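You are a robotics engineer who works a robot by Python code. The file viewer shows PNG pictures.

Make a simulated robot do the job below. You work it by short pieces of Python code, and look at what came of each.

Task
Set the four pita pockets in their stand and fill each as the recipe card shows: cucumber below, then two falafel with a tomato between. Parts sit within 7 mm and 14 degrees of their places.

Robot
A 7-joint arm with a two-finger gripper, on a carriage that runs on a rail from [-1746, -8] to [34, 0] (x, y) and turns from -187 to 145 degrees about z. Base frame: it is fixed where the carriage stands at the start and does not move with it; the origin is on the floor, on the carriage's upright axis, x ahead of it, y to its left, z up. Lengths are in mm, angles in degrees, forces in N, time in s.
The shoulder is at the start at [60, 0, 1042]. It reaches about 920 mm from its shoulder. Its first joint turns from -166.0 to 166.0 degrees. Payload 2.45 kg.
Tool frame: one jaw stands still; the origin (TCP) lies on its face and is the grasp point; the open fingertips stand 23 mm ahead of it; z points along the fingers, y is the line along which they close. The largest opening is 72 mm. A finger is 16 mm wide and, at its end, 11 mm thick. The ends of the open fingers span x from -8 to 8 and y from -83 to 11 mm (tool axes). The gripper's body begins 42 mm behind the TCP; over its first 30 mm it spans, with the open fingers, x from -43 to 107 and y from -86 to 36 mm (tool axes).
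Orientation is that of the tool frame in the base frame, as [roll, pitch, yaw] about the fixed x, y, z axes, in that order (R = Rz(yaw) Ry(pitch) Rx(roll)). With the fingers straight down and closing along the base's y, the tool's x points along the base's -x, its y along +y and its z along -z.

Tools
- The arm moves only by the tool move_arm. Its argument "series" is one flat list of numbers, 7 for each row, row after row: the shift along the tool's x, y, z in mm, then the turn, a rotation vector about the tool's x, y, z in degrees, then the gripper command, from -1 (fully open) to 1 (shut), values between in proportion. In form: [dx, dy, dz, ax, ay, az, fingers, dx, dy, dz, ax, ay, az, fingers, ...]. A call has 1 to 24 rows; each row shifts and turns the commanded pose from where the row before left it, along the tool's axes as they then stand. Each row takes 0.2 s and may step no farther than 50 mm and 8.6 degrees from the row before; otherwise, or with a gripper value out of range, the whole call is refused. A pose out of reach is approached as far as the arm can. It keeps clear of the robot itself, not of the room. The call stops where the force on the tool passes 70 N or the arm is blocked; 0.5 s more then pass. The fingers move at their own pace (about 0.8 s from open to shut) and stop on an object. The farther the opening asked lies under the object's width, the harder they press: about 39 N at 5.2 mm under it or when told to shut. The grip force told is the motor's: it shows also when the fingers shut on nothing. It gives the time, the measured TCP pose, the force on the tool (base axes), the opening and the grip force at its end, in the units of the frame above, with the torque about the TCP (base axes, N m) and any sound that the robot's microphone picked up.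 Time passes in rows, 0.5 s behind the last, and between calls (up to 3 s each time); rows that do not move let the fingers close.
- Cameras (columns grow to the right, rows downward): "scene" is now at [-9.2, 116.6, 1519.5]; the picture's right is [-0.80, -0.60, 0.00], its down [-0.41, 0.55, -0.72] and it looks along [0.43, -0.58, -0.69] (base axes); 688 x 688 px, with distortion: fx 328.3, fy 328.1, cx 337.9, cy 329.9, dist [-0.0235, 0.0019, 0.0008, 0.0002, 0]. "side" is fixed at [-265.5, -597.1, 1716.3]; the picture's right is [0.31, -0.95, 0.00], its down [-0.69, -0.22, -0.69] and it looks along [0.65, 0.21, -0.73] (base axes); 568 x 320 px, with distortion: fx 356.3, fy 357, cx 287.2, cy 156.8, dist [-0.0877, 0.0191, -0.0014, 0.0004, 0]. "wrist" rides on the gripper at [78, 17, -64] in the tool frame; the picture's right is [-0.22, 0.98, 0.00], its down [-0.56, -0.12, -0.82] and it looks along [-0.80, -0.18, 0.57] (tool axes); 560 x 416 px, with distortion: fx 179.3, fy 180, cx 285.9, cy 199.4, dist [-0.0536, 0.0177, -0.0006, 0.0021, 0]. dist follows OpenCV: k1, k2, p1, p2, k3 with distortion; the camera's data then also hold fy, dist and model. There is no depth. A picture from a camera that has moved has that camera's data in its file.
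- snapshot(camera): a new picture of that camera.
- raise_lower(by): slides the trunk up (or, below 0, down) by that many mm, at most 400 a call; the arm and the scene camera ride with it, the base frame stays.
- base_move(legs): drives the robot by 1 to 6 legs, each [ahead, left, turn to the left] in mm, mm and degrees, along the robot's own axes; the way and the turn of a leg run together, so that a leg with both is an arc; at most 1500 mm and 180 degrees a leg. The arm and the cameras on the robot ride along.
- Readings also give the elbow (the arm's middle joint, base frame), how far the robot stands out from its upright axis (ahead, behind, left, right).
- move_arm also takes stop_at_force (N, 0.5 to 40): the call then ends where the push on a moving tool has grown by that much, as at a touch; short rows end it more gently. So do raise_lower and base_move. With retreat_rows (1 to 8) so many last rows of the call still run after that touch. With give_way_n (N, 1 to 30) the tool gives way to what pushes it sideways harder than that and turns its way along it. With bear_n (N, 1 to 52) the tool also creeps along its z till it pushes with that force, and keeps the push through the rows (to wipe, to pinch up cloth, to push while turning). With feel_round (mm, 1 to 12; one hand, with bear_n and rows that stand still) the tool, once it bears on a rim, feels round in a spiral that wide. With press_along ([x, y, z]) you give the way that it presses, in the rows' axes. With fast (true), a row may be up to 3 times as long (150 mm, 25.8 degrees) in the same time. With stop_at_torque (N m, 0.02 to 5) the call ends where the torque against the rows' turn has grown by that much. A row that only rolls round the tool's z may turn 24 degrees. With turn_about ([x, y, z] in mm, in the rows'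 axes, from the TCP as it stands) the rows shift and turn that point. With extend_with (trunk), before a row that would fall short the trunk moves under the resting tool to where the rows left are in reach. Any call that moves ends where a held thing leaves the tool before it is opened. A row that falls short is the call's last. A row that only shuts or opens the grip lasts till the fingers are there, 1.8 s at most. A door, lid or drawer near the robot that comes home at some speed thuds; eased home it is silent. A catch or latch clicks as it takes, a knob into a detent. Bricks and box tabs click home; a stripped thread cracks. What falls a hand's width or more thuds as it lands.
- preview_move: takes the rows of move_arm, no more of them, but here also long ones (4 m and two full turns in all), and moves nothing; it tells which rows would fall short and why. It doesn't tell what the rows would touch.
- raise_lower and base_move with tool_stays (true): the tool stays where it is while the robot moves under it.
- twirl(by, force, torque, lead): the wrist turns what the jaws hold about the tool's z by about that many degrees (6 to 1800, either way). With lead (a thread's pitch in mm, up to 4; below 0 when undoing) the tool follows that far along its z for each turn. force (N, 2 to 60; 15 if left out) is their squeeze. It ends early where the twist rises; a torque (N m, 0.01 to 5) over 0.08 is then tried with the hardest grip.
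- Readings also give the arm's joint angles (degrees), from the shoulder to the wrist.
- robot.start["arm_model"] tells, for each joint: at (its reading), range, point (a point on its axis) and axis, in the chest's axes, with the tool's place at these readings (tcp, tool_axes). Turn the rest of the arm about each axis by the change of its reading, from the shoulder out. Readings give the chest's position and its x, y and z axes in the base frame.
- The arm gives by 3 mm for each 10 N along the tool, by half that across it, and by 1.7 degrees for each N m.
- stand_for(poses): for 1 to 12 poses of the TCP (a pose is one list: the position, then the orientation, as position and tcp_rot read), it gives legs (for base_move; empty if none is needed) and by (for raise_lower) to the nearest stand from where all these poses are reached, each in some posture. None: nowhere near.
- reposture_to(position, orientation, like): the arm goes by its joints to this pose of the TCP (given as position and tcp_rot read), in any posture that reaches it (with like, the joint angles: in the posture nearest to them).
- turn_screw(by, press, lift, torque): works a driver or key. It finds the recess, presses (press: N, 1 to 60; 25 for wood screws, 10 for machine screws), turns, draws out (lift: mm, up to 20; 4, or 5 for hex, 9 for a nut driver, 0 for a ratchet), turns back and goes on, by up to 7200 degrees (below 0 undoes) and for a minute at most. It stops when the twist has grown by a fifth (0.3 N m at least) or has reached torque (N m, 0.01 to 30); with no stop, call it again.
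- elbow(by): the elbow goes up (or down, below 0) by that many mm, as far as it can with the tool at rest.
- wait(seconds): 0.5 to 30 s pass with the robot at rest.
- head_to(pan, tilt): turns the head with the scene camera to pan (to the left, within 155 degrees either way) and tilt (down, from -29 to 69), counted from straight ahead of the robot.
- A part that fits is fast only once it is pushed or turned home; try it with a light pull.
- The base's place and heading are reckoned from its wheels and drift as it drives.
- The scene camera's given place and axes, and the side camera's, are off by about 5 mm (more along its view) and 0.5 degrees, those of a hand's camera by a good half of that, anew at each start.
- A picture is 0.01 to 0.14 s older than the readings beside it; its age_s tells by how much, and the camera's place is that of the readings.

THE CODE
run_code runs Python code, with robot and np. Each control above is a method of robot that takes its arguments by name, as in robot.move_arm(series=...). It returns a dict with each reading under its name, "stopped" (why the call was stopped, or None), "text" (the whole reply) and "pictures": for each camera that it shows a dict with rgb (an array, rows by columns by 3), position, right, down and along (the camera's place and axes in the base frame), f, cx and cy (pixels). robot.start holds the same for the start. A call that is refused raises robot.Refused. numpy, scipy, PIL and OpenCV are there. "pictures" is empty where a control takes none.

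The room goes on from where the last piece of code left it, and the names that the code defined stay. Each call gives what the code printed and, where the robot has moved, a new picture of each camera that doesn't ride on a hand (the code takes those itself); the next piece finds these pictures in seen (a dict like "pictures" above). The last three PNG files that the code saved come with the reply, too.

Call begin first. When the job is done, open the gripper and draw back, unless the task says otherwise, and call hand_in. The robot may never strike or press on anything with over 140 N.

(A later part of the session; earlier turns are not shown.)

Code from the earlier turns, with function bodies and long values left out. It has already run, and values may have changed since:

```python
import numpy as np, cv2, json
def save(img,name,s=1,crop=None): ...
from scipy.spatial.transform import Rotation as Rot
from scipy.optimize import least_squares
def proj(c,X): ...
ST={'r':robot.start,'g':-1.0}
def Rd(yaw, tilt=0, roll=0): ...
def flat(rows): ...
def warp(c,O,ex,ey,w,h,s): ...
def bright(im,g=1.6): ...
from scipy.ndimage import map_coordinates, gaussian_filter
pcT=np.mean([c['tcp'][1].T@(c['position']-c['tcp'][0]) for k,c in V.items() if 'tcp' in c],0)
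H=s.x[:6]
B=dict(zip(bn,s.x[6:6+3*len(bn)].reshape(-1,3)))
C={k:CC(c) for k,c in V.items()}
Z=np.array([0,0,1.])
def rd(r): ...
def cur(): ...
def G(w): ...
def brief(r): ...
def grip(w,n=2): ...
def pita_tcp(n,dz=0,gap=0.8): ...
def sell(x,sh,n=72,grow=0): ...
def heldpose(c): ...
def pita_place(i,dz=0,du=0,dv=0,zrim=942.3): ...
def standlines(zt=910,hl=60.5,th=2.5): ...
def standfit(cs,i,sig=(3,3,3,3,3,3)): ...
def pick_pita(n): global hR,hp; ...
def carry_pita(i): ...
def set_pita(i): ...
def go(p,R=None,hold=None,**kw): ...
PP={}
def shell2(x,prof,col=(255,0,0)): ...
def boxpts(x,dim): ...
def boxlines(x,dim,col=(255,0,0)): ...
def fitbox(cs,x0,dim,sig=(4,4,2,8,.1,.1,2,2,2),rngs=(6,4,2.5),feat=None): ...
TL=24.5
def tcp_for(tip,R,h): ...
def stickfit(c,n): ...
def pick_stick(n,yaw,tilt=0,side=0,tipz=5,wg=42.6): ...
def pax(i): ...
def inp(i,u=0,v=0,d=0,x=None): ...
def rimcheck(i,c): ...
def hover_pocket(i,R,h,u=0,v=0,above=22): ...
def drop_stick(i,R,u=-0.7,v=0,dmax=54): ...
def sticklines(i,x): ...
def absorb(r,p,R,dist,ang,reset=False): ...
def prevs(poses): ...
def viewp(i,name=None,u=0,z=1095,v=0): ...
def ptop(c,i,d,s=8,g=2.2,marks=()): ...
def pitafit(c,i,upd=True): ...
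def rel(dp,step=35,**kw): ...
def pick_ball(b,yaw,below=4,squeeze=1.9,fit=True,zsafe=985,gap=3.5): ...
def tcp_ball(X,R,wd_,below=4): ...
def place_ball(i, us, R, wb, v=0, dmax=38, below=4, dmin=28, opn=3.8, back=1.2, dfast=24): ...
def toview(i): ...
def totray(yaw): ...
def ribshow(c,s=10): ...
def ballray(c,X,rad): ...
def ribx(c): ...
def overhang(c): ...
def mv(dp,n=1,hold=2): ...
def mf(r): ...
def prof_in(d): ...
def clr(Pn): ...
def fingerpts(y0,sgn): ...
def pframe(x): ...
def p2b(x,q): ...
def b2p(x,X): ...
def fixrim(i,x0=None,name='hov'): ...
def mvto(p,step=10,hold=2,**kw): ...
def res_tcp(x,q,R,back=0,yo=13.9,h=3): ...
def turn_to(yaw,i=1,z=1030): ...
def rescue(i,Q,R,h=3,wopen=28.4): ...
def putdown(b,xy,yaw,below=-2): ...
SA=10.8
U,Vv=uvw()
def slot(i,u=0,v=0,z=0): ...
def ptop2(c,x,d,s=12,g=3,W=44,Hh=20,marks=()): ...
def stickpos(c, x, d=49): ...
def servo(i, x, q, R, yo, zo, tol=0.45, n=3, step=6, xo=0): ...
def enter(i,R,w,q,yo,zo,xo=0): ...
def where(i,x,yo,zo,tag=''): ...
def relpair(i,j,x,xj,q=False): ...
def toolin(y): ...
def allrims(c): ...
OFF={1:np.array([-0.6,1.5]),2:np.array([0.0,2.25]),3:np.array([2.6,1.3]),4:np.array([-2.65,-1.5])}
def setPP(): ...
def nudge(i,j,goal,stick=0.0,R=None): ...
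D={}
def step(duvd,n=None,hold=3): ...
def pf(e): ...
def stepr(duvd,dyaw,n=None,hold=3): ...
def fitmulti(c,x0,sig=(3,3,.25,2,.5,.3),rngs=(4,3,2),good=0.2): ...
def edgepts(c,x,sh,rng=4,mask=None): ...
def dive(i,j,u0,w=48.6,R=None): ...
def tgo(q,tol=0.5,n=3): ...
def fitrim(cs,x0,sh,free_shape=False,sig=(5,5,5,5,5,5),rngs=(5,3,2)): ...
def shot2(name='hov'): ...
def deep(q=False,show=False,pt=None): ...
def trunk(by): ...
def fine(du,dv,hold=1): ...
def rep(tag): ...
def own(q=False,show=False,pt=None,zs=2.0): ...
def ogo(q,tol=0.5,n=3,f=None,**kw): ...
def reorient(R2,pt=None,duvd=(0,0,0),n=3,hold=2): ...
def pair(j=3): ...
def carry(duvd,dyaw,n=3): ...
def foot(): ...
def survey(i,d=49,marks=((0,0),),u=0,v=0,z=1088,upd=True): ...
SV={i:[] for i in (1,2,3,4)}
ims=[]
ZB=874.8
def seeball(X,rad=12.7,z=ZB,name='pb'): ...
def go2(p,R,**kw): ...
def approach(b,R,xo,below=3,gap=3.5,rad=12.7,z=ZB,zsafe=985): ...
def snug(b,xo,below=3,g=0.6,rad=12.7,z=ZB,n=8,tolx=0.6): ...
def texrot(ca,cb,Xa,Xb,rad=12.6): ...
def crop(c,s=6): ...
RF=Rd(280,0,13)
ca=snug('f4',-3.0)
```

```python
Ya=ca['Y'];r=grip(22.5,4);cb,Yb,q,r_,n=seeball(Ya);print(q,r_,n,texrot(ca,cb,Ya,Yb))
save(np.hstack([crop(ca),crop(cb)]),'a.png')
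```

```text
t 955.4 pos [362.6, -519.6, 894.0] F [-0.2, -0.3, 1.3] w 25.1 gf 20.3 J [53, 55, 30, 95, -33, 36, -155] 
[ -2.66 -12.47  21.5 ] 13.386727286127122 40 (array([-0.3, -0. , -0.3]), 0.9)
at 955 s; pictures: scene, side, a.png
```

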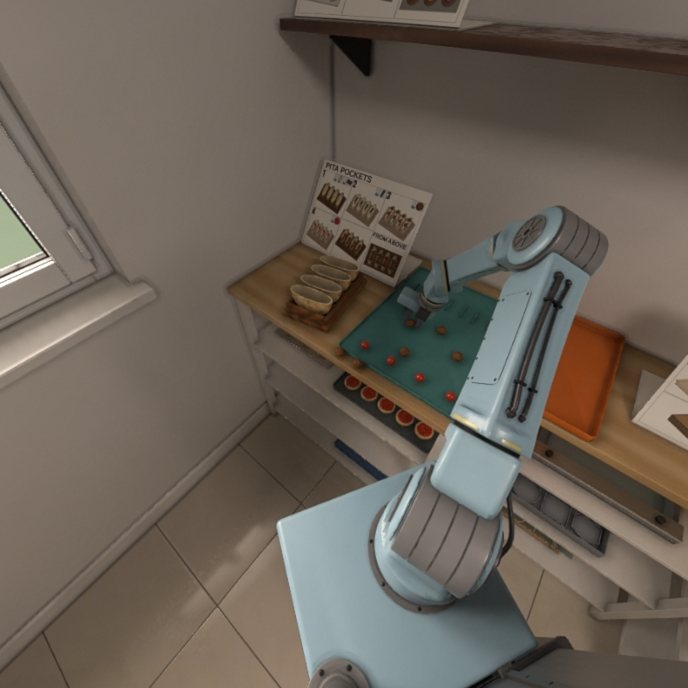

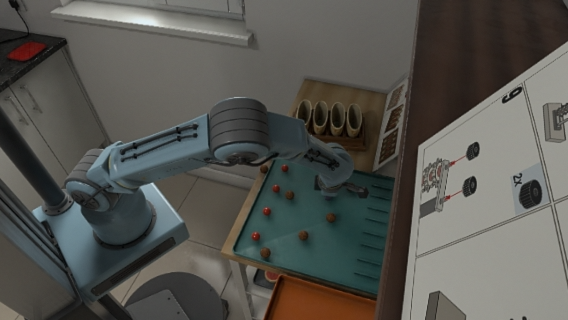

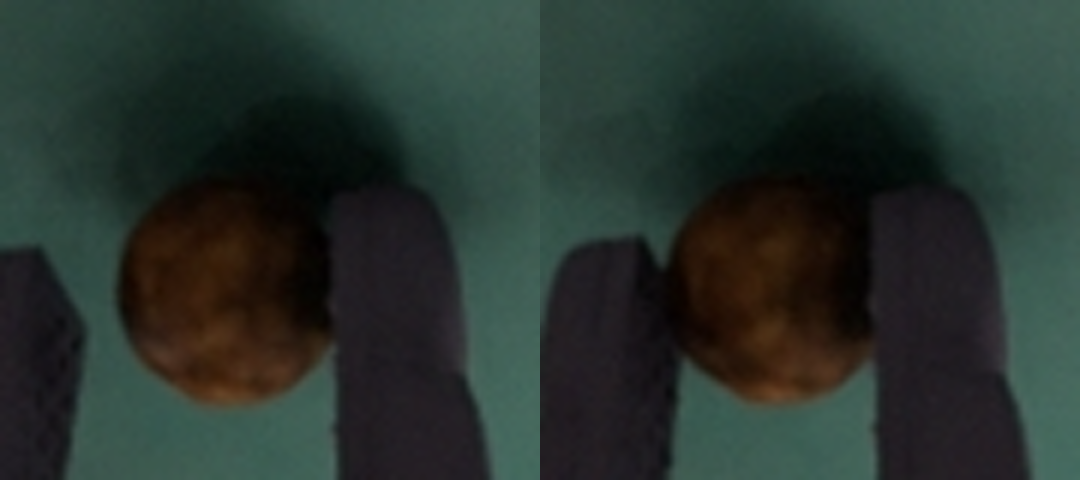

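```python
HB={}
def hold_info(c,q):
    w=ST['r']['width'];HB.update(c=c,bt=np.array([q[0],-w/2,q[2]]),ray=c['ray'],w=w);print('held',HB['bt'])
def heldrot():
    c=shot2('hr');pa,Ra=HB['c']['tcp'];p,R=c['tcp'];o=texrot(HB['c'],c,pa+Ra@HB['bt'],p+R@HB['bt']);print('turn in grip',o,ST['r']['width']);return c
def meas(q=False,show=False):
    (deep if D['i']<4 else own)(q=True,show=show,pt=HB['bt'])
    if not q: print('  ball',D['tx'].round(2),'F',D['F'],'pita',(D['off'] if D['i']<4 else D['abs']).round(2),D['x'][4:].round(1))
def bring(i,R,q0):
    rel(10*Z,step=5,q=True);rel(110*Z,q=True)
    t=p2b(PP[i],[q0[0],q0[1],-40])-R@HB['bt'];p,_=cur();go2([p[0],p[1],max(t[2]+5,1015)],cur()[1]);go2([t[0]-12,t[1]+10,max(t[2]+5,1015)],R);go2(t,R)
    D.update(i=i,j=min(i+1,4) if i<4 else 3,x=PP[i].copy(),y=PP[min(i+1,4)].copy());c=heldrot();own(pt=HB['bt'])
    if i<4: D['y']=PP[i+1].copy();D['y'][:3]+=D['x'][:3]-PP[i][:3]
    return c
hold_info(cb,q)
c=bring(1,RF,(19,2.5))
ogo([19.5,2.5,0],1,1,f=meas);ogo([20.5,2.5,18],1,1,f=meas);ogo([21.3,2.5,29],1,1,f=meas);meas(show=True)
```

```text
held [ -2.66 -12.55  21.5 ]
turn in grip (array([-0.9, -0.1, -0.1]), 0.94) 25.1
  abs [ -0.54   0.1  944.9 ] roll [-0.2  -0.01] yaw -0.98 F [0, 0, 0] fit 0.11 70 tool [ 19.67   2.87 -39.23] 
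  ball [17.83  4.08  0.07] F [0.33, -0.11, -0.29] pita [ 0.19 -0.22] [-0.4  0. ]
  ball [21.35  0.69 17.56] F [0.01, -0.11, -0.1] pita [ 0.15 -0.21] [-0.3  0. ]
  ball [20.2   2.51 29.53] F [0.18, -0.02, -0.09] pita [ 0.18 -0.22] [-0.3  0. ]
  ball [20.22  2.56 29.55] F [0.18, -0.02, -0.09] pita [ 0.13 -0.26] [-0.4  0. ]
at 966 s; pictures: scene, side, w.png
```

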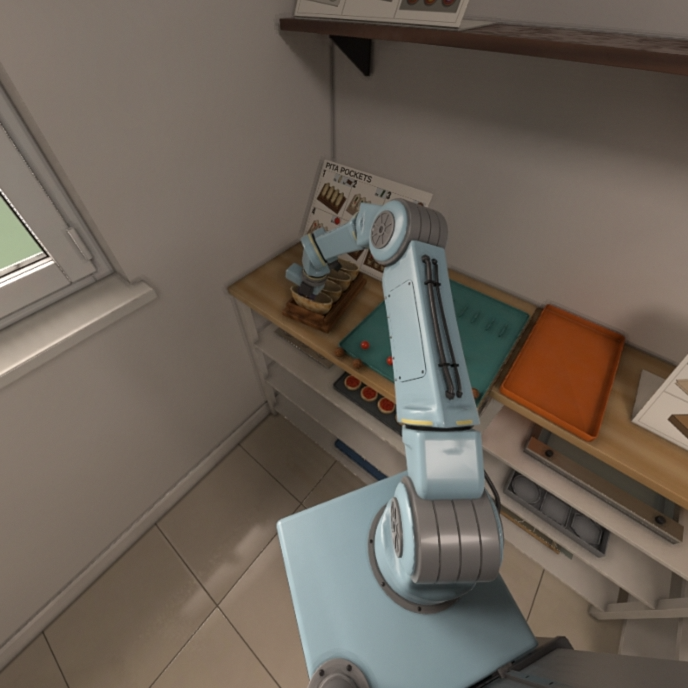

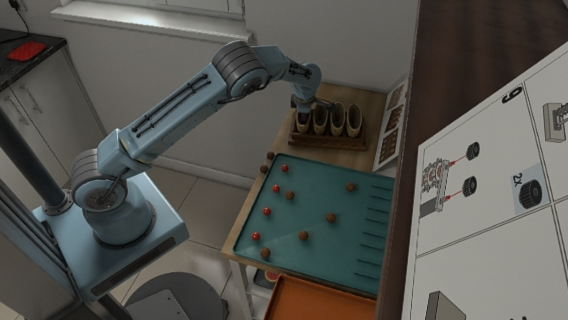

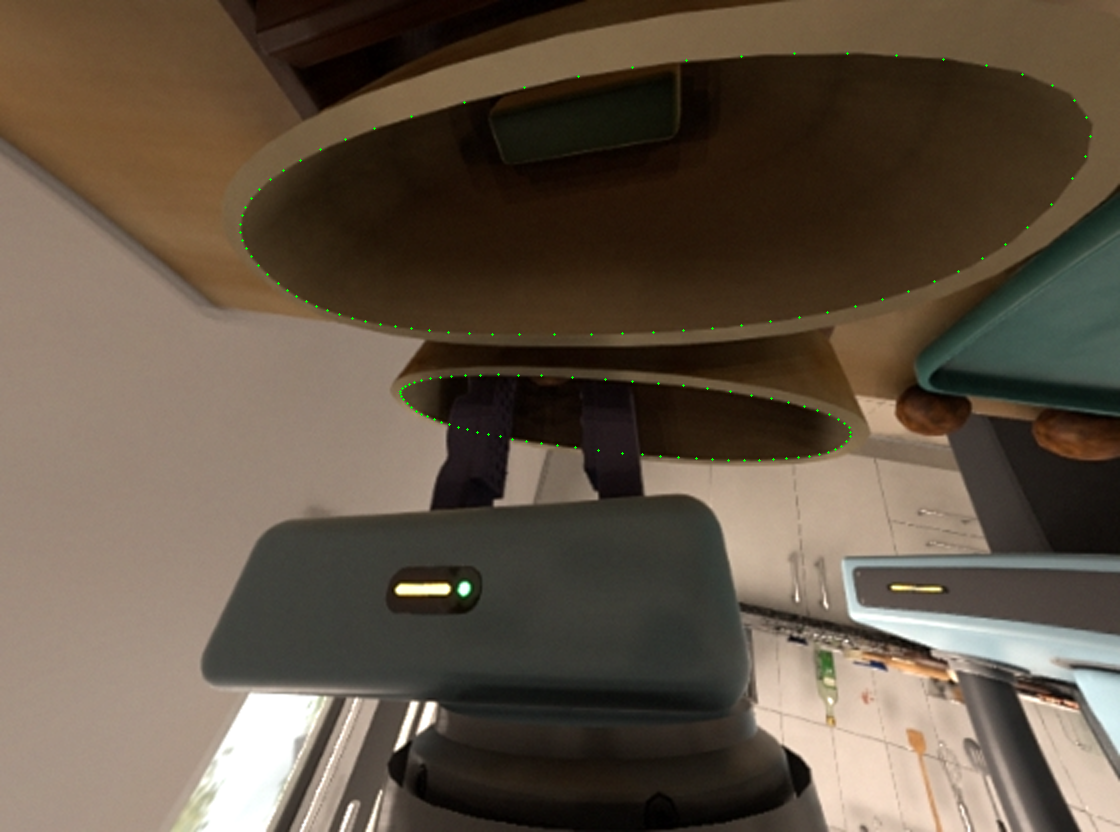

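```python
D['ks']=[]
def cmdpos(): p,R=cur();return pframe(D['x'])[1].T@(p+R@HB['bt']-PP[D['i']][:3])
def note_(): D['ks'].append(D['tx']-cmdpos())
def aim(q,hold=3,n=None):
    k=np.mean(D['ks'][-10:],0);e=np.array(q,float)-k-cmdpos();last=D['tx'].copy()
    step(e,n=n or int(np.ceil(np.linalg.norm(e)/(5 if np.linalg.norm(e)>6 else 1.5)+1e-6)),hold=hold);meas(q=True)
    if np.linalg.norm(D['tx']-last)>0.35 and D['F'][2]<0.6: note_()
    print('  aim',np.round(q,2),'ball',D['tx'].round(2),'F',D['F'],'pita',(D['off'] if D['i']<4 else D['abs']).round(2))
note_()
for d in (31,32.2,33.4,34.5,35.4,36.1,36.7,37.3,37.9):
    aim([21.0,2.2,d])
    if D['F'][2]>0.8:break
```

```text
aim [21.   2.2 31. ] ball [22.1   2.1  30.83] F [0.36, -0.02, -0.03] pita [ 0.06 -0.12]
  aim [21.   2.2 32.2] ball [21.51  3.1  31.85] F [0.03, 0.11, 0.25] pita [ 0.21 -0.2 ]
  aim [21.   2.2 33.4] ball [20.68  2.57 33.83] F [-0.02, -0.07, -0.32] pita [ 0.17 -0.15]
  aim [21.   2.2 34.5] ball [20.71  2.5  34.89] F [-0.04, -0.02, -0.35] pita [ 0.16 -0.13]
  aim [21.   2.2 35.4] ball [20.78  2.52 35.93] F [-0.13, -0.27, -0.26] pita [ 0.03 -0.07]
  aim [21.   2.2 36.1] ball [20.74  2.6  36.52] F [0.16, -0.06, 0.7] pita [ 0.15 -0.16]
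  aim [21.   2.2 36.7] ball [20.7   2.62 36.54] F [0.21, -0.24, 1.42] pita [ 0.07 -0.17]
at 972 s; pictures: scene, side
```

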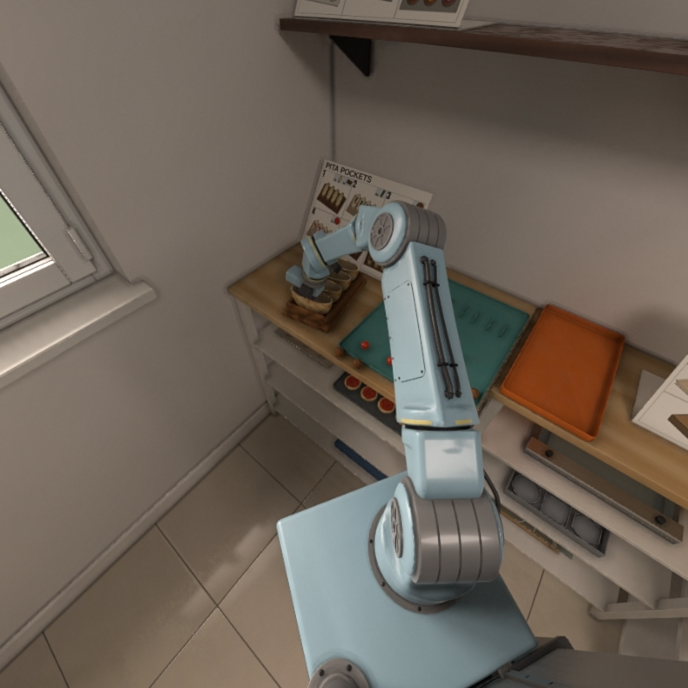

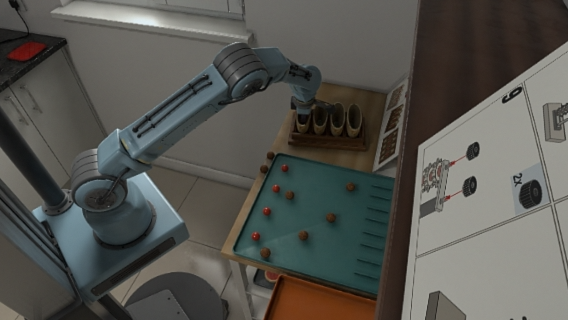

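```python
rng=np.random.default_rng(1)
def aim(q,hold=3,n=None,quiet=False):
    k=np.mean(D['ks'][-10:],0);e=np.array(q,float)-k-cmdpos();last=D['tx'].copy()
    step(e,n=n or int(np.ceil(np.linalg.norm(e)/(5 if np.linalg.norm(e)>6 else 1.5)+1e-6)),hold=hold);meas(q=True)
    if np.linalg.norm(D['tx']-last)>0.35 and D['F'][2]<0.6: note_()
    if not quiet:print('  aim',np.round(q,2),'ball',D['tx'].round(2),'F',D['F'],'pita',(D['off'] if D['i']<4 else D['abs']).round(2))
def vstep(dd,hold=3):
    step([0,0,dd],n=1,hold=hold);meas(q=True);print('   dz',round(dd,2),'ball',D['tx'].round(2),'F',D['F'],'pita',(D['off'] if D['i']<4 else D['abs']).round(2))
def land(ut,vt,dc,tolu=0.22,vlo=0.5,vhi=0.3,tries=25,hov=1.7):
    sg=np.sign(vt)
    good=lambda m=0: abs(D['tx'][0]-ut)<tolu+m and -vlo-m<(D['tx'][1]-vt)*sg<vhi+m
    for k in range(tries):
        if D['tx'][2]>dc-0.6: vstep(-hov-0.2-max(D['F'][2],0)*0.3)
        if not good():
            e=np.array([ut,vt])-D['tx'][:2];dz=rng.normal(0,0.3,2)+np.clip(0.25*e,-.3,.3)
            aim([ut+dz[0],vt+np.clip(dz[1]*sg,-.6,.35)*sg,dc-hov+rng.uniform(-.4,.3)],hold=2)
            if not good():continue
        for m in range(7):
            gap=dc-D['tx'][2]
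            if gap<0.12 and D['F'][2]>0.35: break
            vstep(min(1.0,max(0.4,gap)))
            if not good(0.06):break
        if good(0.06) and dc-D['tx'][2]<0.12: return True
    return False
print(land(21.42,3.0,36.53))
```

```text
dz -2.33 ball [20.22  2.88 34.4 ] F [-0.21, 0.15, -0.45] pita [-0.04  0.12]
  aim [21.82  3.28 34.53] ball [20.78  2.55 34.69] F [-0.07, 0.14, -0.36] pita [0.08 0.05]
  aim [21.19  3.35 34.73] ball [20.84  2.51 34.76] F [-0.19, 0.1, -0.06] pita [0.14 0.09]
  aim [21.4   3.3  34.81] ball [20.01  2.02 34.8 ] F [0.15, -0.41, -0.17] pita [0.06 0.17]
  aim [21.81  3.25 34.81] ball [20.9   2.48 35.86] F [-0.22, -0.58, -0.25] pita [0.06 0.11]
  aim [21.33  3.08 34.64] ball [20.89  2.52 34.8 ] F [-0.02, -0.23, 0.27] pita [-0.03  0.14]
  aim [21.73  3.13 34.71] ball [20.87  2.58 34.9 ] F [0.0, -0.03, -0.05] pita [-0.08  0.11]
  aim [21.32  3.03 34.96] ball [20.83  2.49 34.86] F [-0.17, -0.06, -0.12] pita [-0.1   0.15]
  aim [21.48  3.35 35.12] ball [21.77  3.02 34.92] F [-0.09, 0.12, -0.35] pita [-0.18  0.1 ]
  aim [20.52  2.43 34.81] ball [21.78  3.02 34.91] F [0.0, -0.36, -0.11] pita [-0.18  0.12]
  aim [21.2   3.06 35.11] ball [21.74  3.03 34.93] F [0.37, 0.23, 0.07] pita [-0.07  0.08]
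  aim [21.3   3.35 34.87] ball [21.3   2.48 35.09] F [0.21, -0.1, 0.09] pita [0.29 0.46]
  aim [21.34  3.35 35.07] ball [21.39  2.57 35.1 ] F [-0.01, -0.02, 0.16] pita [0.23 0.47]
   dz 1.0 ball [21.32  2.51 35.07] F [0.02, 0.08, 0.22] pita [0.31 0.48]
   dz 1.0 ball [21.42  2.54 36.09] F [0.13, -0.08, 0.03] pita [0.2  0.49]
   dz 0.44 ball [21.4   2.57 36.06] F [-0.09, -0.07, -0.06] pita [0.28 0.45]
   dz 0.47 ball [21.46  2.61 36.55] F [-0.02, -0.37, 1.14] pita [0.09 0.48]
True
at 986 s; pictures: scene, side
```

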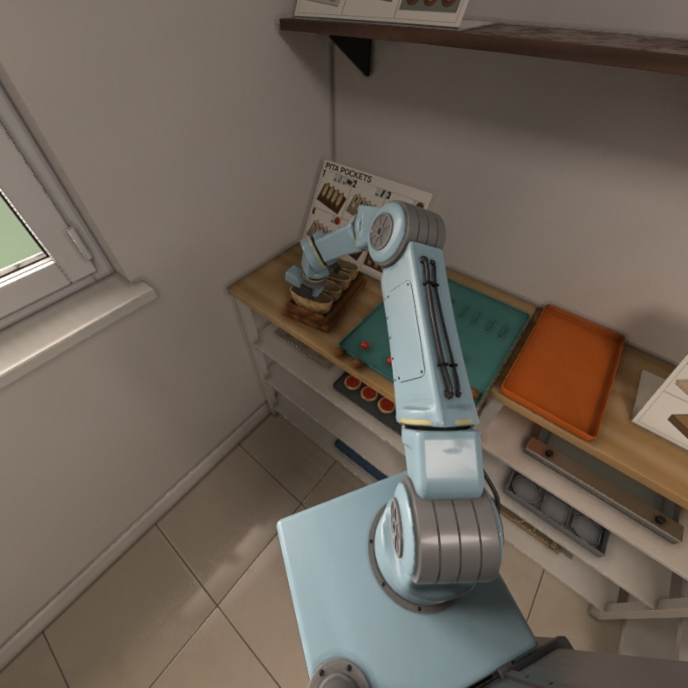

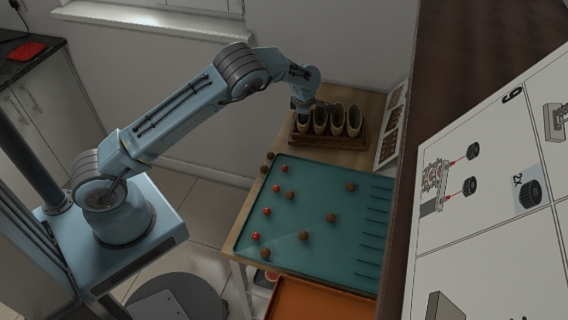

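```python
def tstep(dt,hold=2,n=None):
    p,R=cur();dt=np.array(dt,float);mv(R@dt,n or int(np.ceil(np.linalg.norm(dt)/(1.5 if np.linalg.norm(dt)<6 else 5))),hold=hold)
def gaps():
    # gaps from the resting ball to the fixed pad and to the moving pad
    meas(q=True);R=C['hov']['tcp'][1];e=R.T@(pframe(D['x'])[1]@(HB['rest']-D['tx']));w=ST['r']['width']
    print('  gap fixed %.2f moving %.2f  x %.2f z %.2f'%(-e[1],w-HB['w']+e[1],e[0],e[2]),'F',D['F'],'pita',(D['off'] if D['i']<4 else D['abs']).round(2),round(D['x'][3]-D['y'][3],2));return e
def tcentre(gf,dz=0,tol=0.5,n=3):
    for k in range(n):
        e=gaps()
        if abs(-e[1]-gf)<tol and k:break
        tstep([0.5*e[0],gf+e[1],dz if k==0 else 0])
HB['rest']=D['tx'].copy()
grip(HB['w']+4,4);gaps()
tstep([0,1.9,0]);gaps()
```

```text
t 987.0 pos [635.9, -364.5, 927.2] F [-0.8, -0.5, -0.3] w 29.0 gf 0.3 J [18, 58, 29, 78, -36, 46, -129] 
  gap fixed -0.53 moving 4.43  x 0.32 z -0.14 F [0.19, 0.06, 0.14] pita [-0.5  -0.11] 1.73
  gap fixed -0.73 moving 4.63  x 0.24 z -1.17 F [0.38, 0.15, 0.4] pita [-2.72 -0.37] 2.72
at 988 s; pictures: scene, side
```

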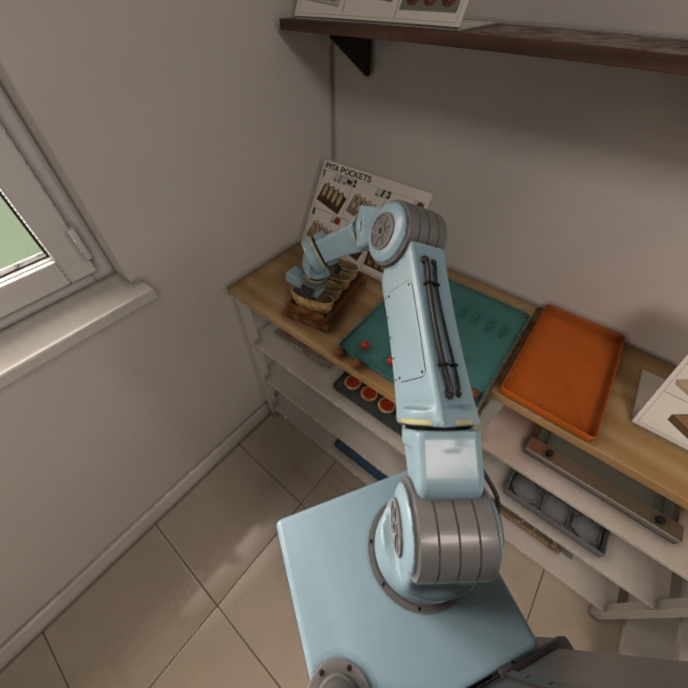

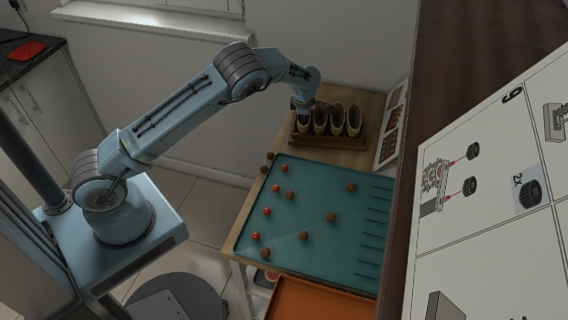

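```python
deep(show=True,pt=HB['bt']);c=C['hov']
save(cv2.resize(bright(c['rgb'],2.5)[160:270,180:440],None,fx=5,fy=5,interpolation=cv2.INTER_CUBIC),'a.png')
p,R=c['tcp'];w=ST['r']['width']
for nm,y in (('fixed out',11),('mov out',-w-11)):
    for xx in (-8,8):
        q=b2p(D['x'],p+R@[xx,y,23]);print(nm,xx,q,clr([q]))
```

```text
off [-2.63 -0.43] dz -0.13 roll [-0.15  0.08] [-0.16  0.05] dyaw 2.77 F [0.38, 0.15, 0.4] fit 0.13 63 0.17 tool [22.39  2.84 37.55] ty [19.5  59.15 37.68] 
fixed out -8 [ 0.17  9.69 44.26] [6.2]
fixed out 8 [-0.88 -6.27 44.31] [9.55]
mov out -8 [49.77  6.37 32.86] [3.08]
mov out 8 [48.71 -9.59 32.91] [1.05]
at 988 s; pictures: w.png, a.png
```

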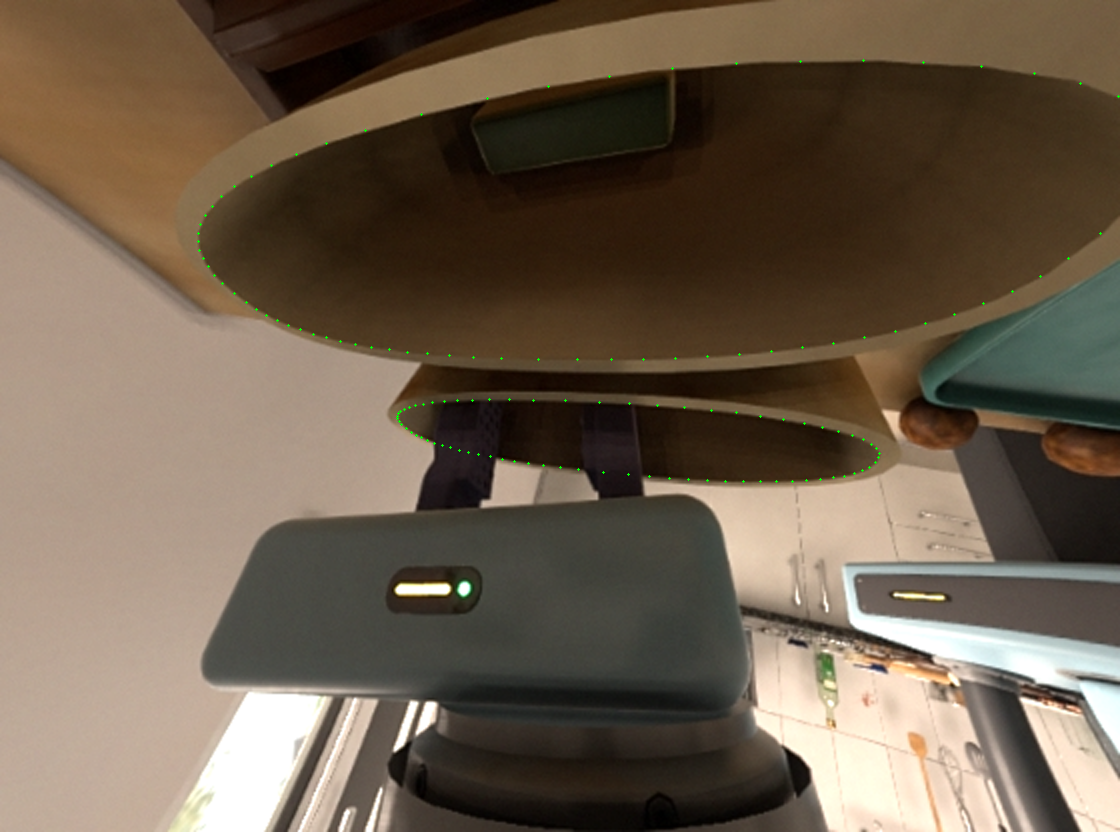

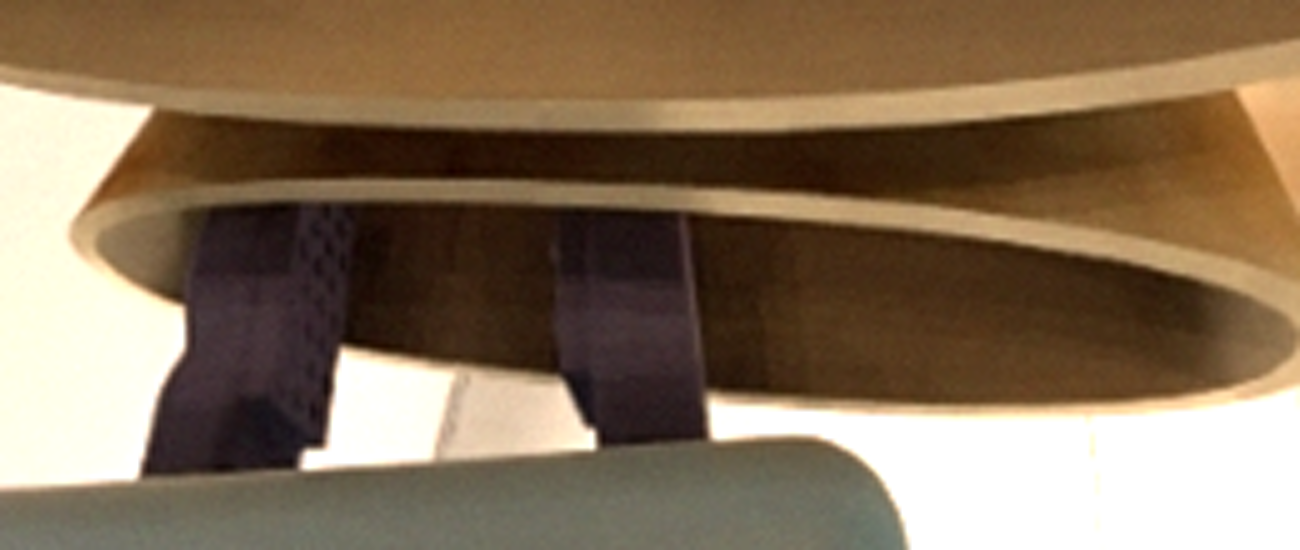

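```python
tstep([0,0,-3]);gaps();tstep([0,0,-10]);gaps();tstep([0,0,-60]);ST['P']=1.5;ST['Pr']=0.05
OFF[1]=D['off'].copy();PP[1][3]=PP[2][3]+D['x'][3]-D['y'][3];setPP()
def topview(i,marks=(),d=37,**kw):
    p,R=cur();y0=np.degrees(np.arctan2(R[1,0],R[0,0]))%360
    if 60<y0<340:
        go(slot(min(i,2),-40,0,1020),Rd(y0),q=True);turn_to(10,2);go(slot(2,-50,0,1020),Rd(SA,28),q=True)
    return survey(i,d=d,marks=marks,**kw)
c,x,im=topview(1,marks=((22.1,2.6,12.7),(33,0,12.7)));save(im,'a.png')
```

```text
gap fixed -1.15 moving 5.05  x 0.21 z 1.23 F [-0.02, 0.05, 0.01] pita [-2.86 -0.4 ] 2.76
  gap fixed -1.20 moving 5.10  x 0.35 z 10.79 F [-0.05, 0.39, -0.03] pita [-2.8  -0.43] 2.7
   err [-0.21 -2.36 -0.6 ] [-0.13 -0.18 -0.03]
pita 1 [ -4.12  -0.47 944.69] yaw 3.0 [-0. -0.] 0.14 54 stick [-5.  -0.  42.8 14. ]
at 1004 s; pictures: scene, side, a.png
```

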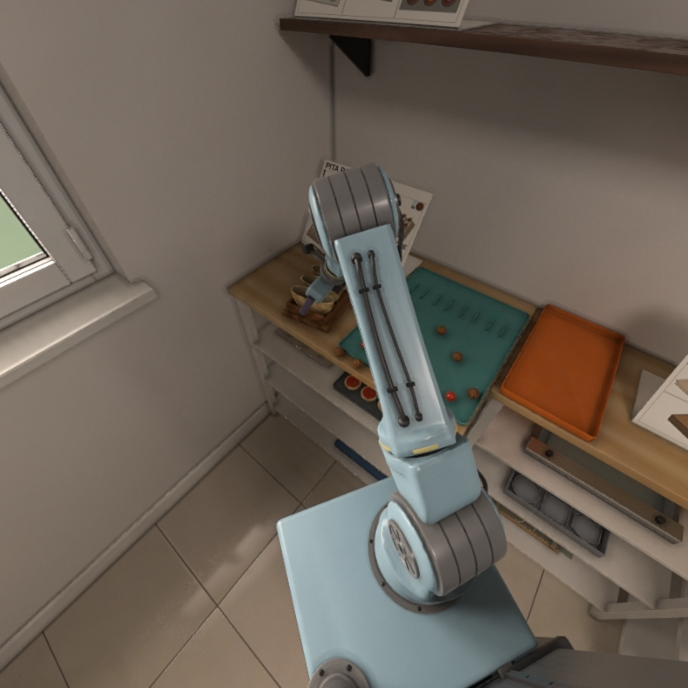

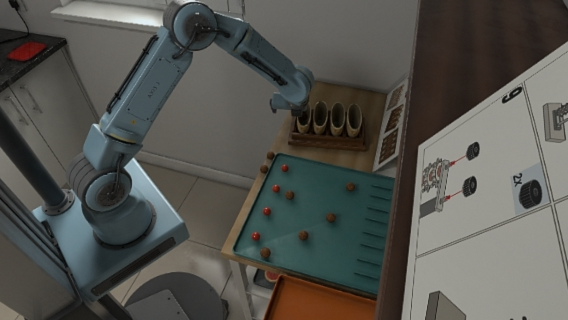

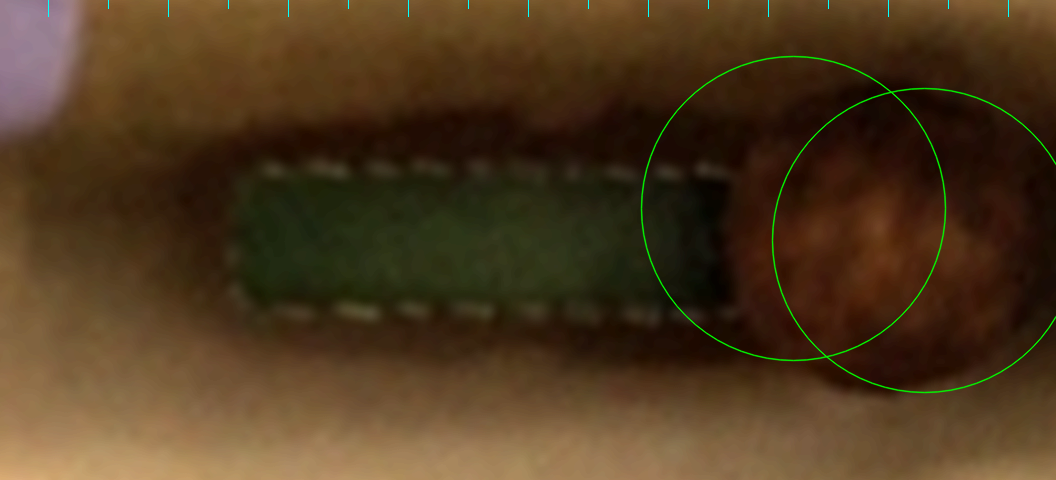

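```python
def g1(w,n=1):
    t0=ST['r']['time'];ST['g']=G(w);r=robot.move_arm(series=flat([[0,0,0,0,0,0,ST['g']]]*n));ST['r']=r;print('ask',w,'dt',round(r['time']-t0,2),'w',r['width'],'gf',r['grasp_force']);return r
g1(25);g1(25);g1(25);g1(29);g1(25);g1(27);g1(25);g1(25.5);g1(25);g1(28.2);g1(25);g1(35);g1(25);g1(55);g1(25)
print(ST['r']['text'])
```

```text
ask 25 dt 0.8 w 24.8 gf 0.1
ask 25 dt 0.3 w 25.4 gf 0.1
ask 25 dt 0.3 w 25.4 gf 0.0
ask 29 dt 0.6 w 29.4 gf 0.1
ask 25 dt 1.0 w 25.2 gf 0.1
ask 27 dt 0.9 w 26.9 gf 0.0
ask 25 dt 0.9 w 24.7 gf 0.6
ask 25.5 dt 0.4 w 24.7 gf 0.1
ask 25 dt 0.4 w 24.7 gf 0.0
ask 28.2 dt 0.6 w 27.8 gf 0.0
ask 25 dt 0.7 w 24.7 gf 0.0
ask 35 dt 0.6 w 34.8 gf 0.1
ask 25 dt 0.6 w 24.6 gf 0.1
ask 55 dt 0.8 w 54.8 gf 0.0
ask 25 dt 0.8 w 24.8 gf 0.0
time: 1013.8
position: [585.4, -358.7, 989.2]
tcp_rot: [179.8, -27.9, 10.9]
wrist_force: [-0.3, 0.3, -0.1]
mean force: [0.04, 0.07, 0.01]
moment: [0.01, 0.03, 0.03]
width: 24.8
grasp_force: 0.0
joint angles: [-3.9, 44.0, -19.0, 97.1, 51.4, 44.8, 68.3]
elbow: [355.7, -181.9, 1364.7]
joints allow a turn about the tool's z of: [120.0, -330.0]
trunk travel left (down, up): [-581.0, 9.0]
robot x, y, heading: [29.8, -2.4, -30.3]
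stands out: [724.0, 1767.0, 223.0, 1124.0]
chest position: [30.3, 1.3, 1098.8]
chest axes: [[0.8605, -0.5095, 0.0], [0.5095, 0.8605, 0.0], [0.0, 0.0, 1.0]]
head pan, tilt: [-20.0, 48.0]
at 1014 s; pictures: scene, side
```

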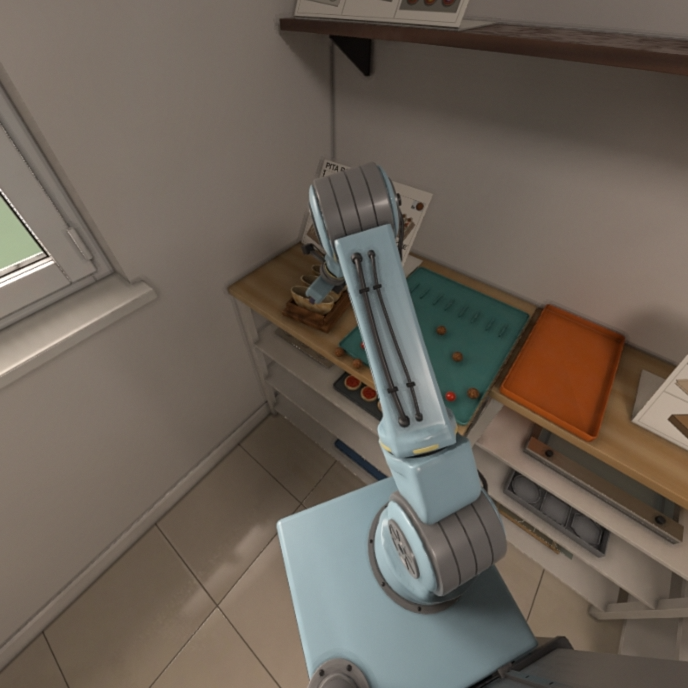

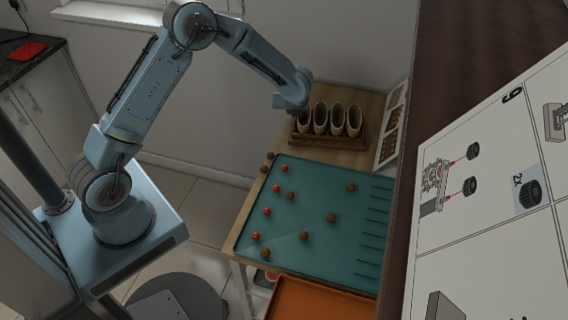

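```python
uu,dd=np.meshgrid(np.arange(24,38,.1),np.arange(30,50,.1));cl=clr(np.c_[uu.ravel(),0*uu.ravel(),dd.ravel()]).reshape(uu.shape)
for Rr in (12.4,12.7,13):
    k=np.argmin(np.abs(cl-Rr)+np.abs(np.hypot(uu-19.7,49-dd)-Rr));print(Rr,uu.ravel()[k].round(1),dd.ravel()[k].round(1))
c=C['V1'];x=c['x'];print(b2p(x,c['position']))
save(np.vstack([ptop2(c,x,43.5,marks=((30.6,0,12.7),),W=50,g=4),ptop2(c,x,49,marks=((-3.3,0),),W=50,g=4)]),'a.png')
def fingers(Q,R,bt,wopen,x=None):
    # corner points of both fingers in the pita's frame, for the ball at Q held at bt
    x=PP[D['i']] if x is None else x;M=pframe(x)[1];out={}
    for nm,ys in (('fix',[(0,TL),(11,TL),(12,0),(14,-20),(15,-42)]),('mov',[(-wopen,TL),(-wopen-11,TL),(-wopen-12,5),(-wopen-16,0),(-wopen-19,-16),(-wopen-23,-22),(-wopen-24,-42)])):
        P_=np.array([[xx,y,z] for y,z in ys for xx in (-8,8)],float);P_=np.vstack([P_]+[(P_[2:]*a+P_[:-2]*(1-a)) for a in (.25,.5,.75)])
        q=np.array(Q)+(P_-bt)@R.T@M;m=q[:,2]>-1;cl_=clr(q[m]);k=np.argmin(cl_);out[nm]=(cl_[k].round(1),q[m][k].round(1),'lowest',q[:,2].max().round(1))
    return out
D['i']=1
for roll in (22,25,28,32):
  for h in (1,3):
    R=Rd(270+x[3],0,roll);print(roll,h,fingers([30.6,0,43.7],R,np.array([0,-14.2,TL+h]),28.4,x))
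```

```text
12.4 31.2 44.3
12.7 31.1 43.4
13 31.1 42.7
[   5.18    0.27 -142.99]
22 1 {'fix': (np.float64(5.7), array([ 6.9,  8. , 52.2]), 'lowest', np.float64(52.2)), 'mov': (np.float64(-0.6), array([53.6, -8. , 33.3]), 'lowest', np.float64(37.5))}
22 3 {'fix': (np.float64(6.3), array([ 6.1,  8. , 50.4]), 'lowest', np.float64(50.4)), 'mov': (np.float64(0.5), array([52.8, -8. , 31.5]), 'lowest', np.float64(35.6))}
25 1 {'fix': (np.float64(5.4), array([ 7.3,  8. , 53.4]), 'lowest', np.float64(53.4)), 'mov': (np.float64(0.3), array([53. , -8. , 32.1]), 'lowest', np.float64(36.8))}
25 3 {'fix': (np.float64(5.9), array([ 6.5,  8. , 51.6]), 'lowest', np.float64(51.6)), 'mov': (np.float64(1.2), array([52.2, -8. , 30.3]), 'lowest', np.float64(35.0))}
28 1 {'fix': (np.float64(4.9), array([ 7.9,  8. , 54.6]), 'lowest', np.float64(54.6)), 'mov': (np.float64(1.0), array([52.4, -8. , 31. ]), 'lowest', np.float64(36.2))}
28 3 {'fix': (np.float64(5.5), array([ 6.9,  8. , 52.9]), 'lowest', np.float64(52.9)), 'mov': (np.float64(2.0), array([51.4, -8. , 29.2]), 'lowest', np.float64(34.4))}
32 1 {'fix': (np.float64(4.4), array([ 8.7,  8. , 56.2]), 'lowest', np.float64(56.2)), 'mov': (np.float64(1.9), array([51.4, -8. , 29.5]), 'lowest', np.float64(35.3))}
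32 3 {'fix': (np.float64(5.0), array([ 7.6,  8. , 54.5]), 'lowest', np.float64(54.5)), 'mov': (np.float64(2.8), array([50.4, -8. , 27.8]), 'lowest', np.float64(33.6))}
at 1014 s; pictures: a.png
```

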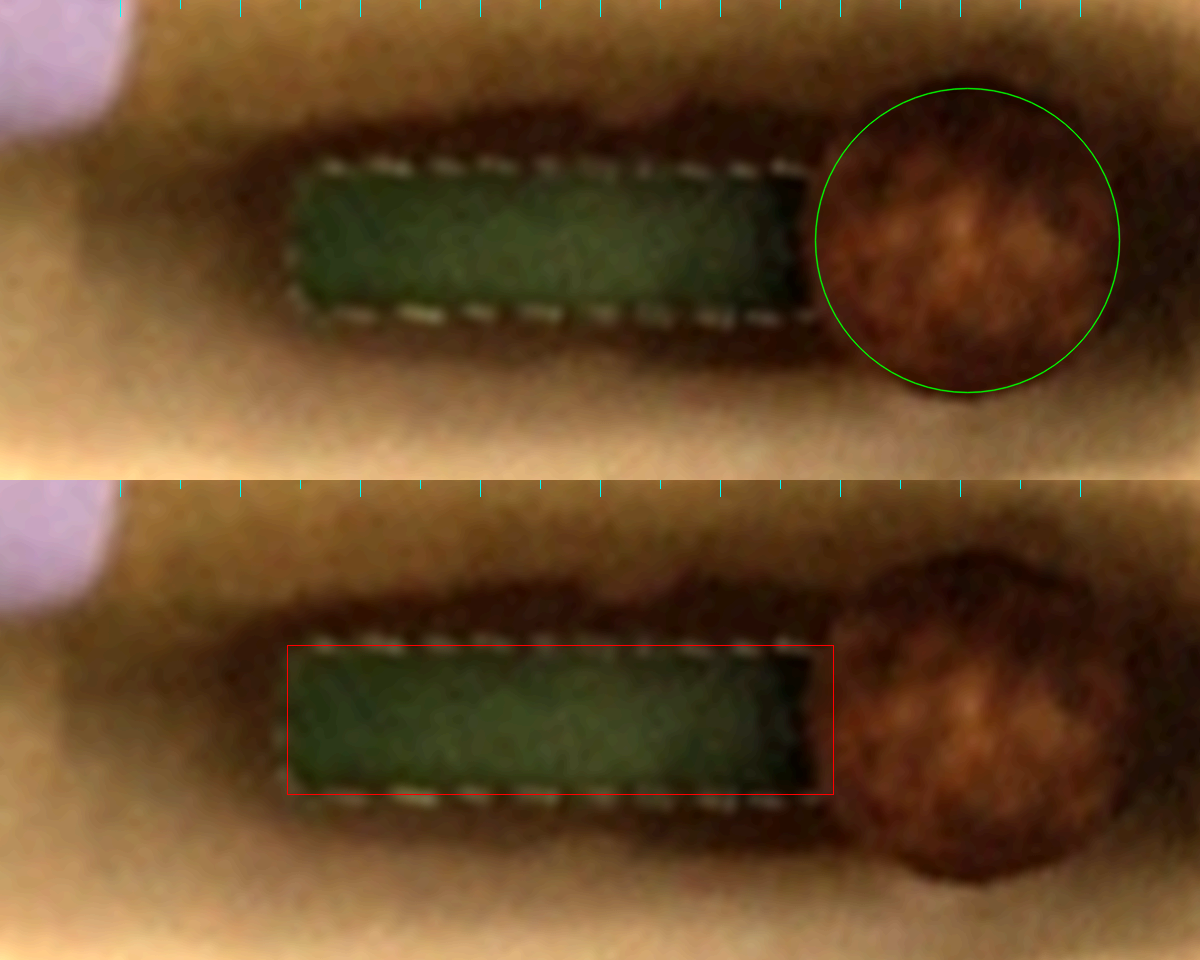

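```python
def meas(q=False,show=False):
    (deep if D['i']<4 else own)(q=True,show=show,pt=HB['bt'])
    if not q: print('  ball',D['tx'].round(2),st_())
def st_(): return 'F %s pita %s yaw %.2f roll %s'%(D['F'],(D['off'] if D['i']<4 else D['abs']).round(2),(D['x'][3]-D['y'][3]+PP[D['j']][3]-SA) if D['i']<4 else D['x'][3]-SA,(D['x'][4:]-(D['y'][4:] if D['i']<4 else 0)).round(1))
def aim(q,hold=3,n=None,quiet=False):
    k=np.mean(D['ks'][-10:],0);e=np.array(q,float)-k-cmdpos();last=D['tx'].copy()
    step(e,n=n or int(np.ceil(np.linalg.norm(e)/(5 if np.linalg.norm(e)>6 else 1.5)+1e-6)),hold=hold);meas(q=True)
    if np.linalg.norm(D['tx']-last)>0.35 and D['F'][2]<0.6: note_()
    if not quiet:print('  aim',np.round(q,2),'ball',D['tx'].round(2),st_())
def vstep(dd,hold=3):
    step([0,0,dd],n=1,hold=hold);meas(q=True);print('   dz',round(dd,2),'ball',D['tx'].round(2),st_())
def over(i,R,q0,w=None):
    turn_to(np.degrees(np.arctan2(R[1,0],R[0,0]))%360,i)
    t=p2b(PP[i],q0)-R@HB['bt'];go([t[0]-12,t[1]+10,max(t[2]+5,1015)],R,w=w,q=True);go2(t,R)
    D.update(i=i,j=i+1 if i<4 else 3,x=PP[i].copy(),y=PP[min(i+1,4)].copy());own(pt=HB['bt'],q=True)
    if i<4: D['y']=PP[i+1].copy();D['y'][:3]+=D['x'][:3]-PP[i][:3]
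    D['ks']=[];note_()
def along(Q,back):
    R=cur()[1];return np.array(Q,float)-back*(pframe(D['x'])[1].T@R[:,2])
Q=np.array([30.4-0.45,0,43.3]);R=Rd(270+PP[1][3],0,22);HB['bt']=np.array([0,-13.6,TL+4.8])
go(slot(2,-50,0,1030),Rd(SA+10,10),q=True)
over(1,R,along(Q,0)*0+Q-75*(pframe(PP[1])[1].T@R[:,2]),w=27.4)
for bk in (40,22,12,7,4,2,1,0):
    aim(along(Q,bk))
    if D['F'][2]>0.7:break
```

```text
aim [14.97  0.02  6.21] ball [13.59 -0.93  7.76] F [0.18, -0.16, -0.35] pita [-2.6  -0.36] yaw 3.01 roll [-0.3  0.1]
  aim [21.71  0.02 22.9 ] ball [22.21 -0.59 24.59] F [0.37, -0.03, 0.21] pita [-2.73 -0.3 ] yaw 2.93 roll [-0.3  0. ]
  aim [25.45  0.01 32.17] ball [25.19 -1.17 32.07] F [-0.06, 0.07, -0.17] pita [-2.67 -0.41] yaw 3.00 roll [-0.2  0. ]
  aim [27.33  0.01 36.81] ball [27.7   0.59 37.3 ] F [0.03, 0.37, 0.27] pita [-2.69 -0.31] yaw 3.00 roll [-0.2  0. ]
  aim [28.45  0.   39.59] ball [28.91 -0.6  39.79] F [0.18, 0.2, 0.04] pita [-2.66 -0.36] yaw 2.94 roll [-0.1 -0. ]
  aim [29.2   0.   41.45] ball [29.86 -0.19 41.82] F [0.29, 0.27, -0.25] pita [-2.75 -0.19] yaw 2.83 roll [-0.1 -0. ]
  aim [29.58 -0.   42.37] ball [29.9  -0.07 42.88] F [0.0, -0.24, 0.07] pita [-2.92 -0.25] yaw 2.67 roll [-0.1 -0.1]
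  aim [29.95  0.   43.3 ] ball [29.88 -0.13 43.87] F [-0.23, -0.04, 0.0] pita [-2.8  -0.36] yaw 2.90 roll [-0.1 -0. ]
at 1035 s; pictures: scene, side
```

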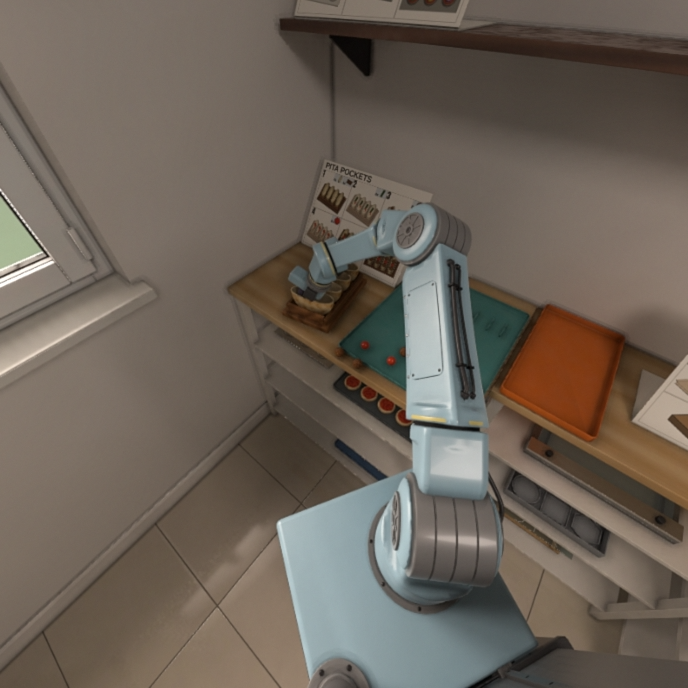

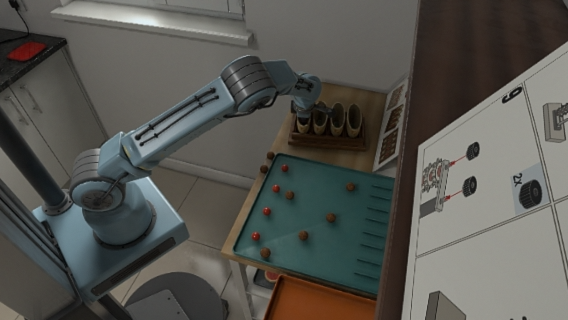

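```python
aim([31.0,0,43.9])
grip(21.3,4);meas()
tstep([0,0,-4]);meas();tstep([0,0,-20]);meas();tstep([0,0,-50]);brief(ST['r'])
OFF[1]=D['off'].copy();PP[1][3]=PP[2][3]+D['x'][3]-D['y'][3];setPP();ST['P']=1.5;ST['Pr']=0.05
c=shot2();save(crop(c),'a.png')
```

```text
aim [31.   0.  43.9] ball [30.86  0.37 43.84] F [0.31, 0.44, -0.22] pita [-2.76 -0.29] yaw 2.82 roll [-0.1 -0. ]
t 1036.9 pos [636.1, -364.9, 923.2] F [1.6, -0.5, 2.1] w 22.9 gf 13.7 J [26, 60, 37, 83, -37, 36, -129] 
  ball [32.06  0.62 43.92] F [0.49, -0.09, 1.03] pita [-3.77 -0.12] yaw 2.15 roll [-0.   0.3]
  ball [30.08  1.03 40.22] F [0.2, -0.03, -0.08] pita [-3.86  0.33] yaw 2.03 roll [-0.2  0.2]
  ball [23.75  1.1  22.42] F [0.13, -0.21, 0.15] pita [-3.7   0.09] yaw 2.35 roll [-0.4  0.1]
t 1041.8 pos [607.9, -371.6, 992.3] F [-0.2, 1.0, -0.5] w 22.9 gf 14.2 J [31, 52, 41, 87, -36, 41, -133]
at 1042 s; pictures: scene, side, a.png
```

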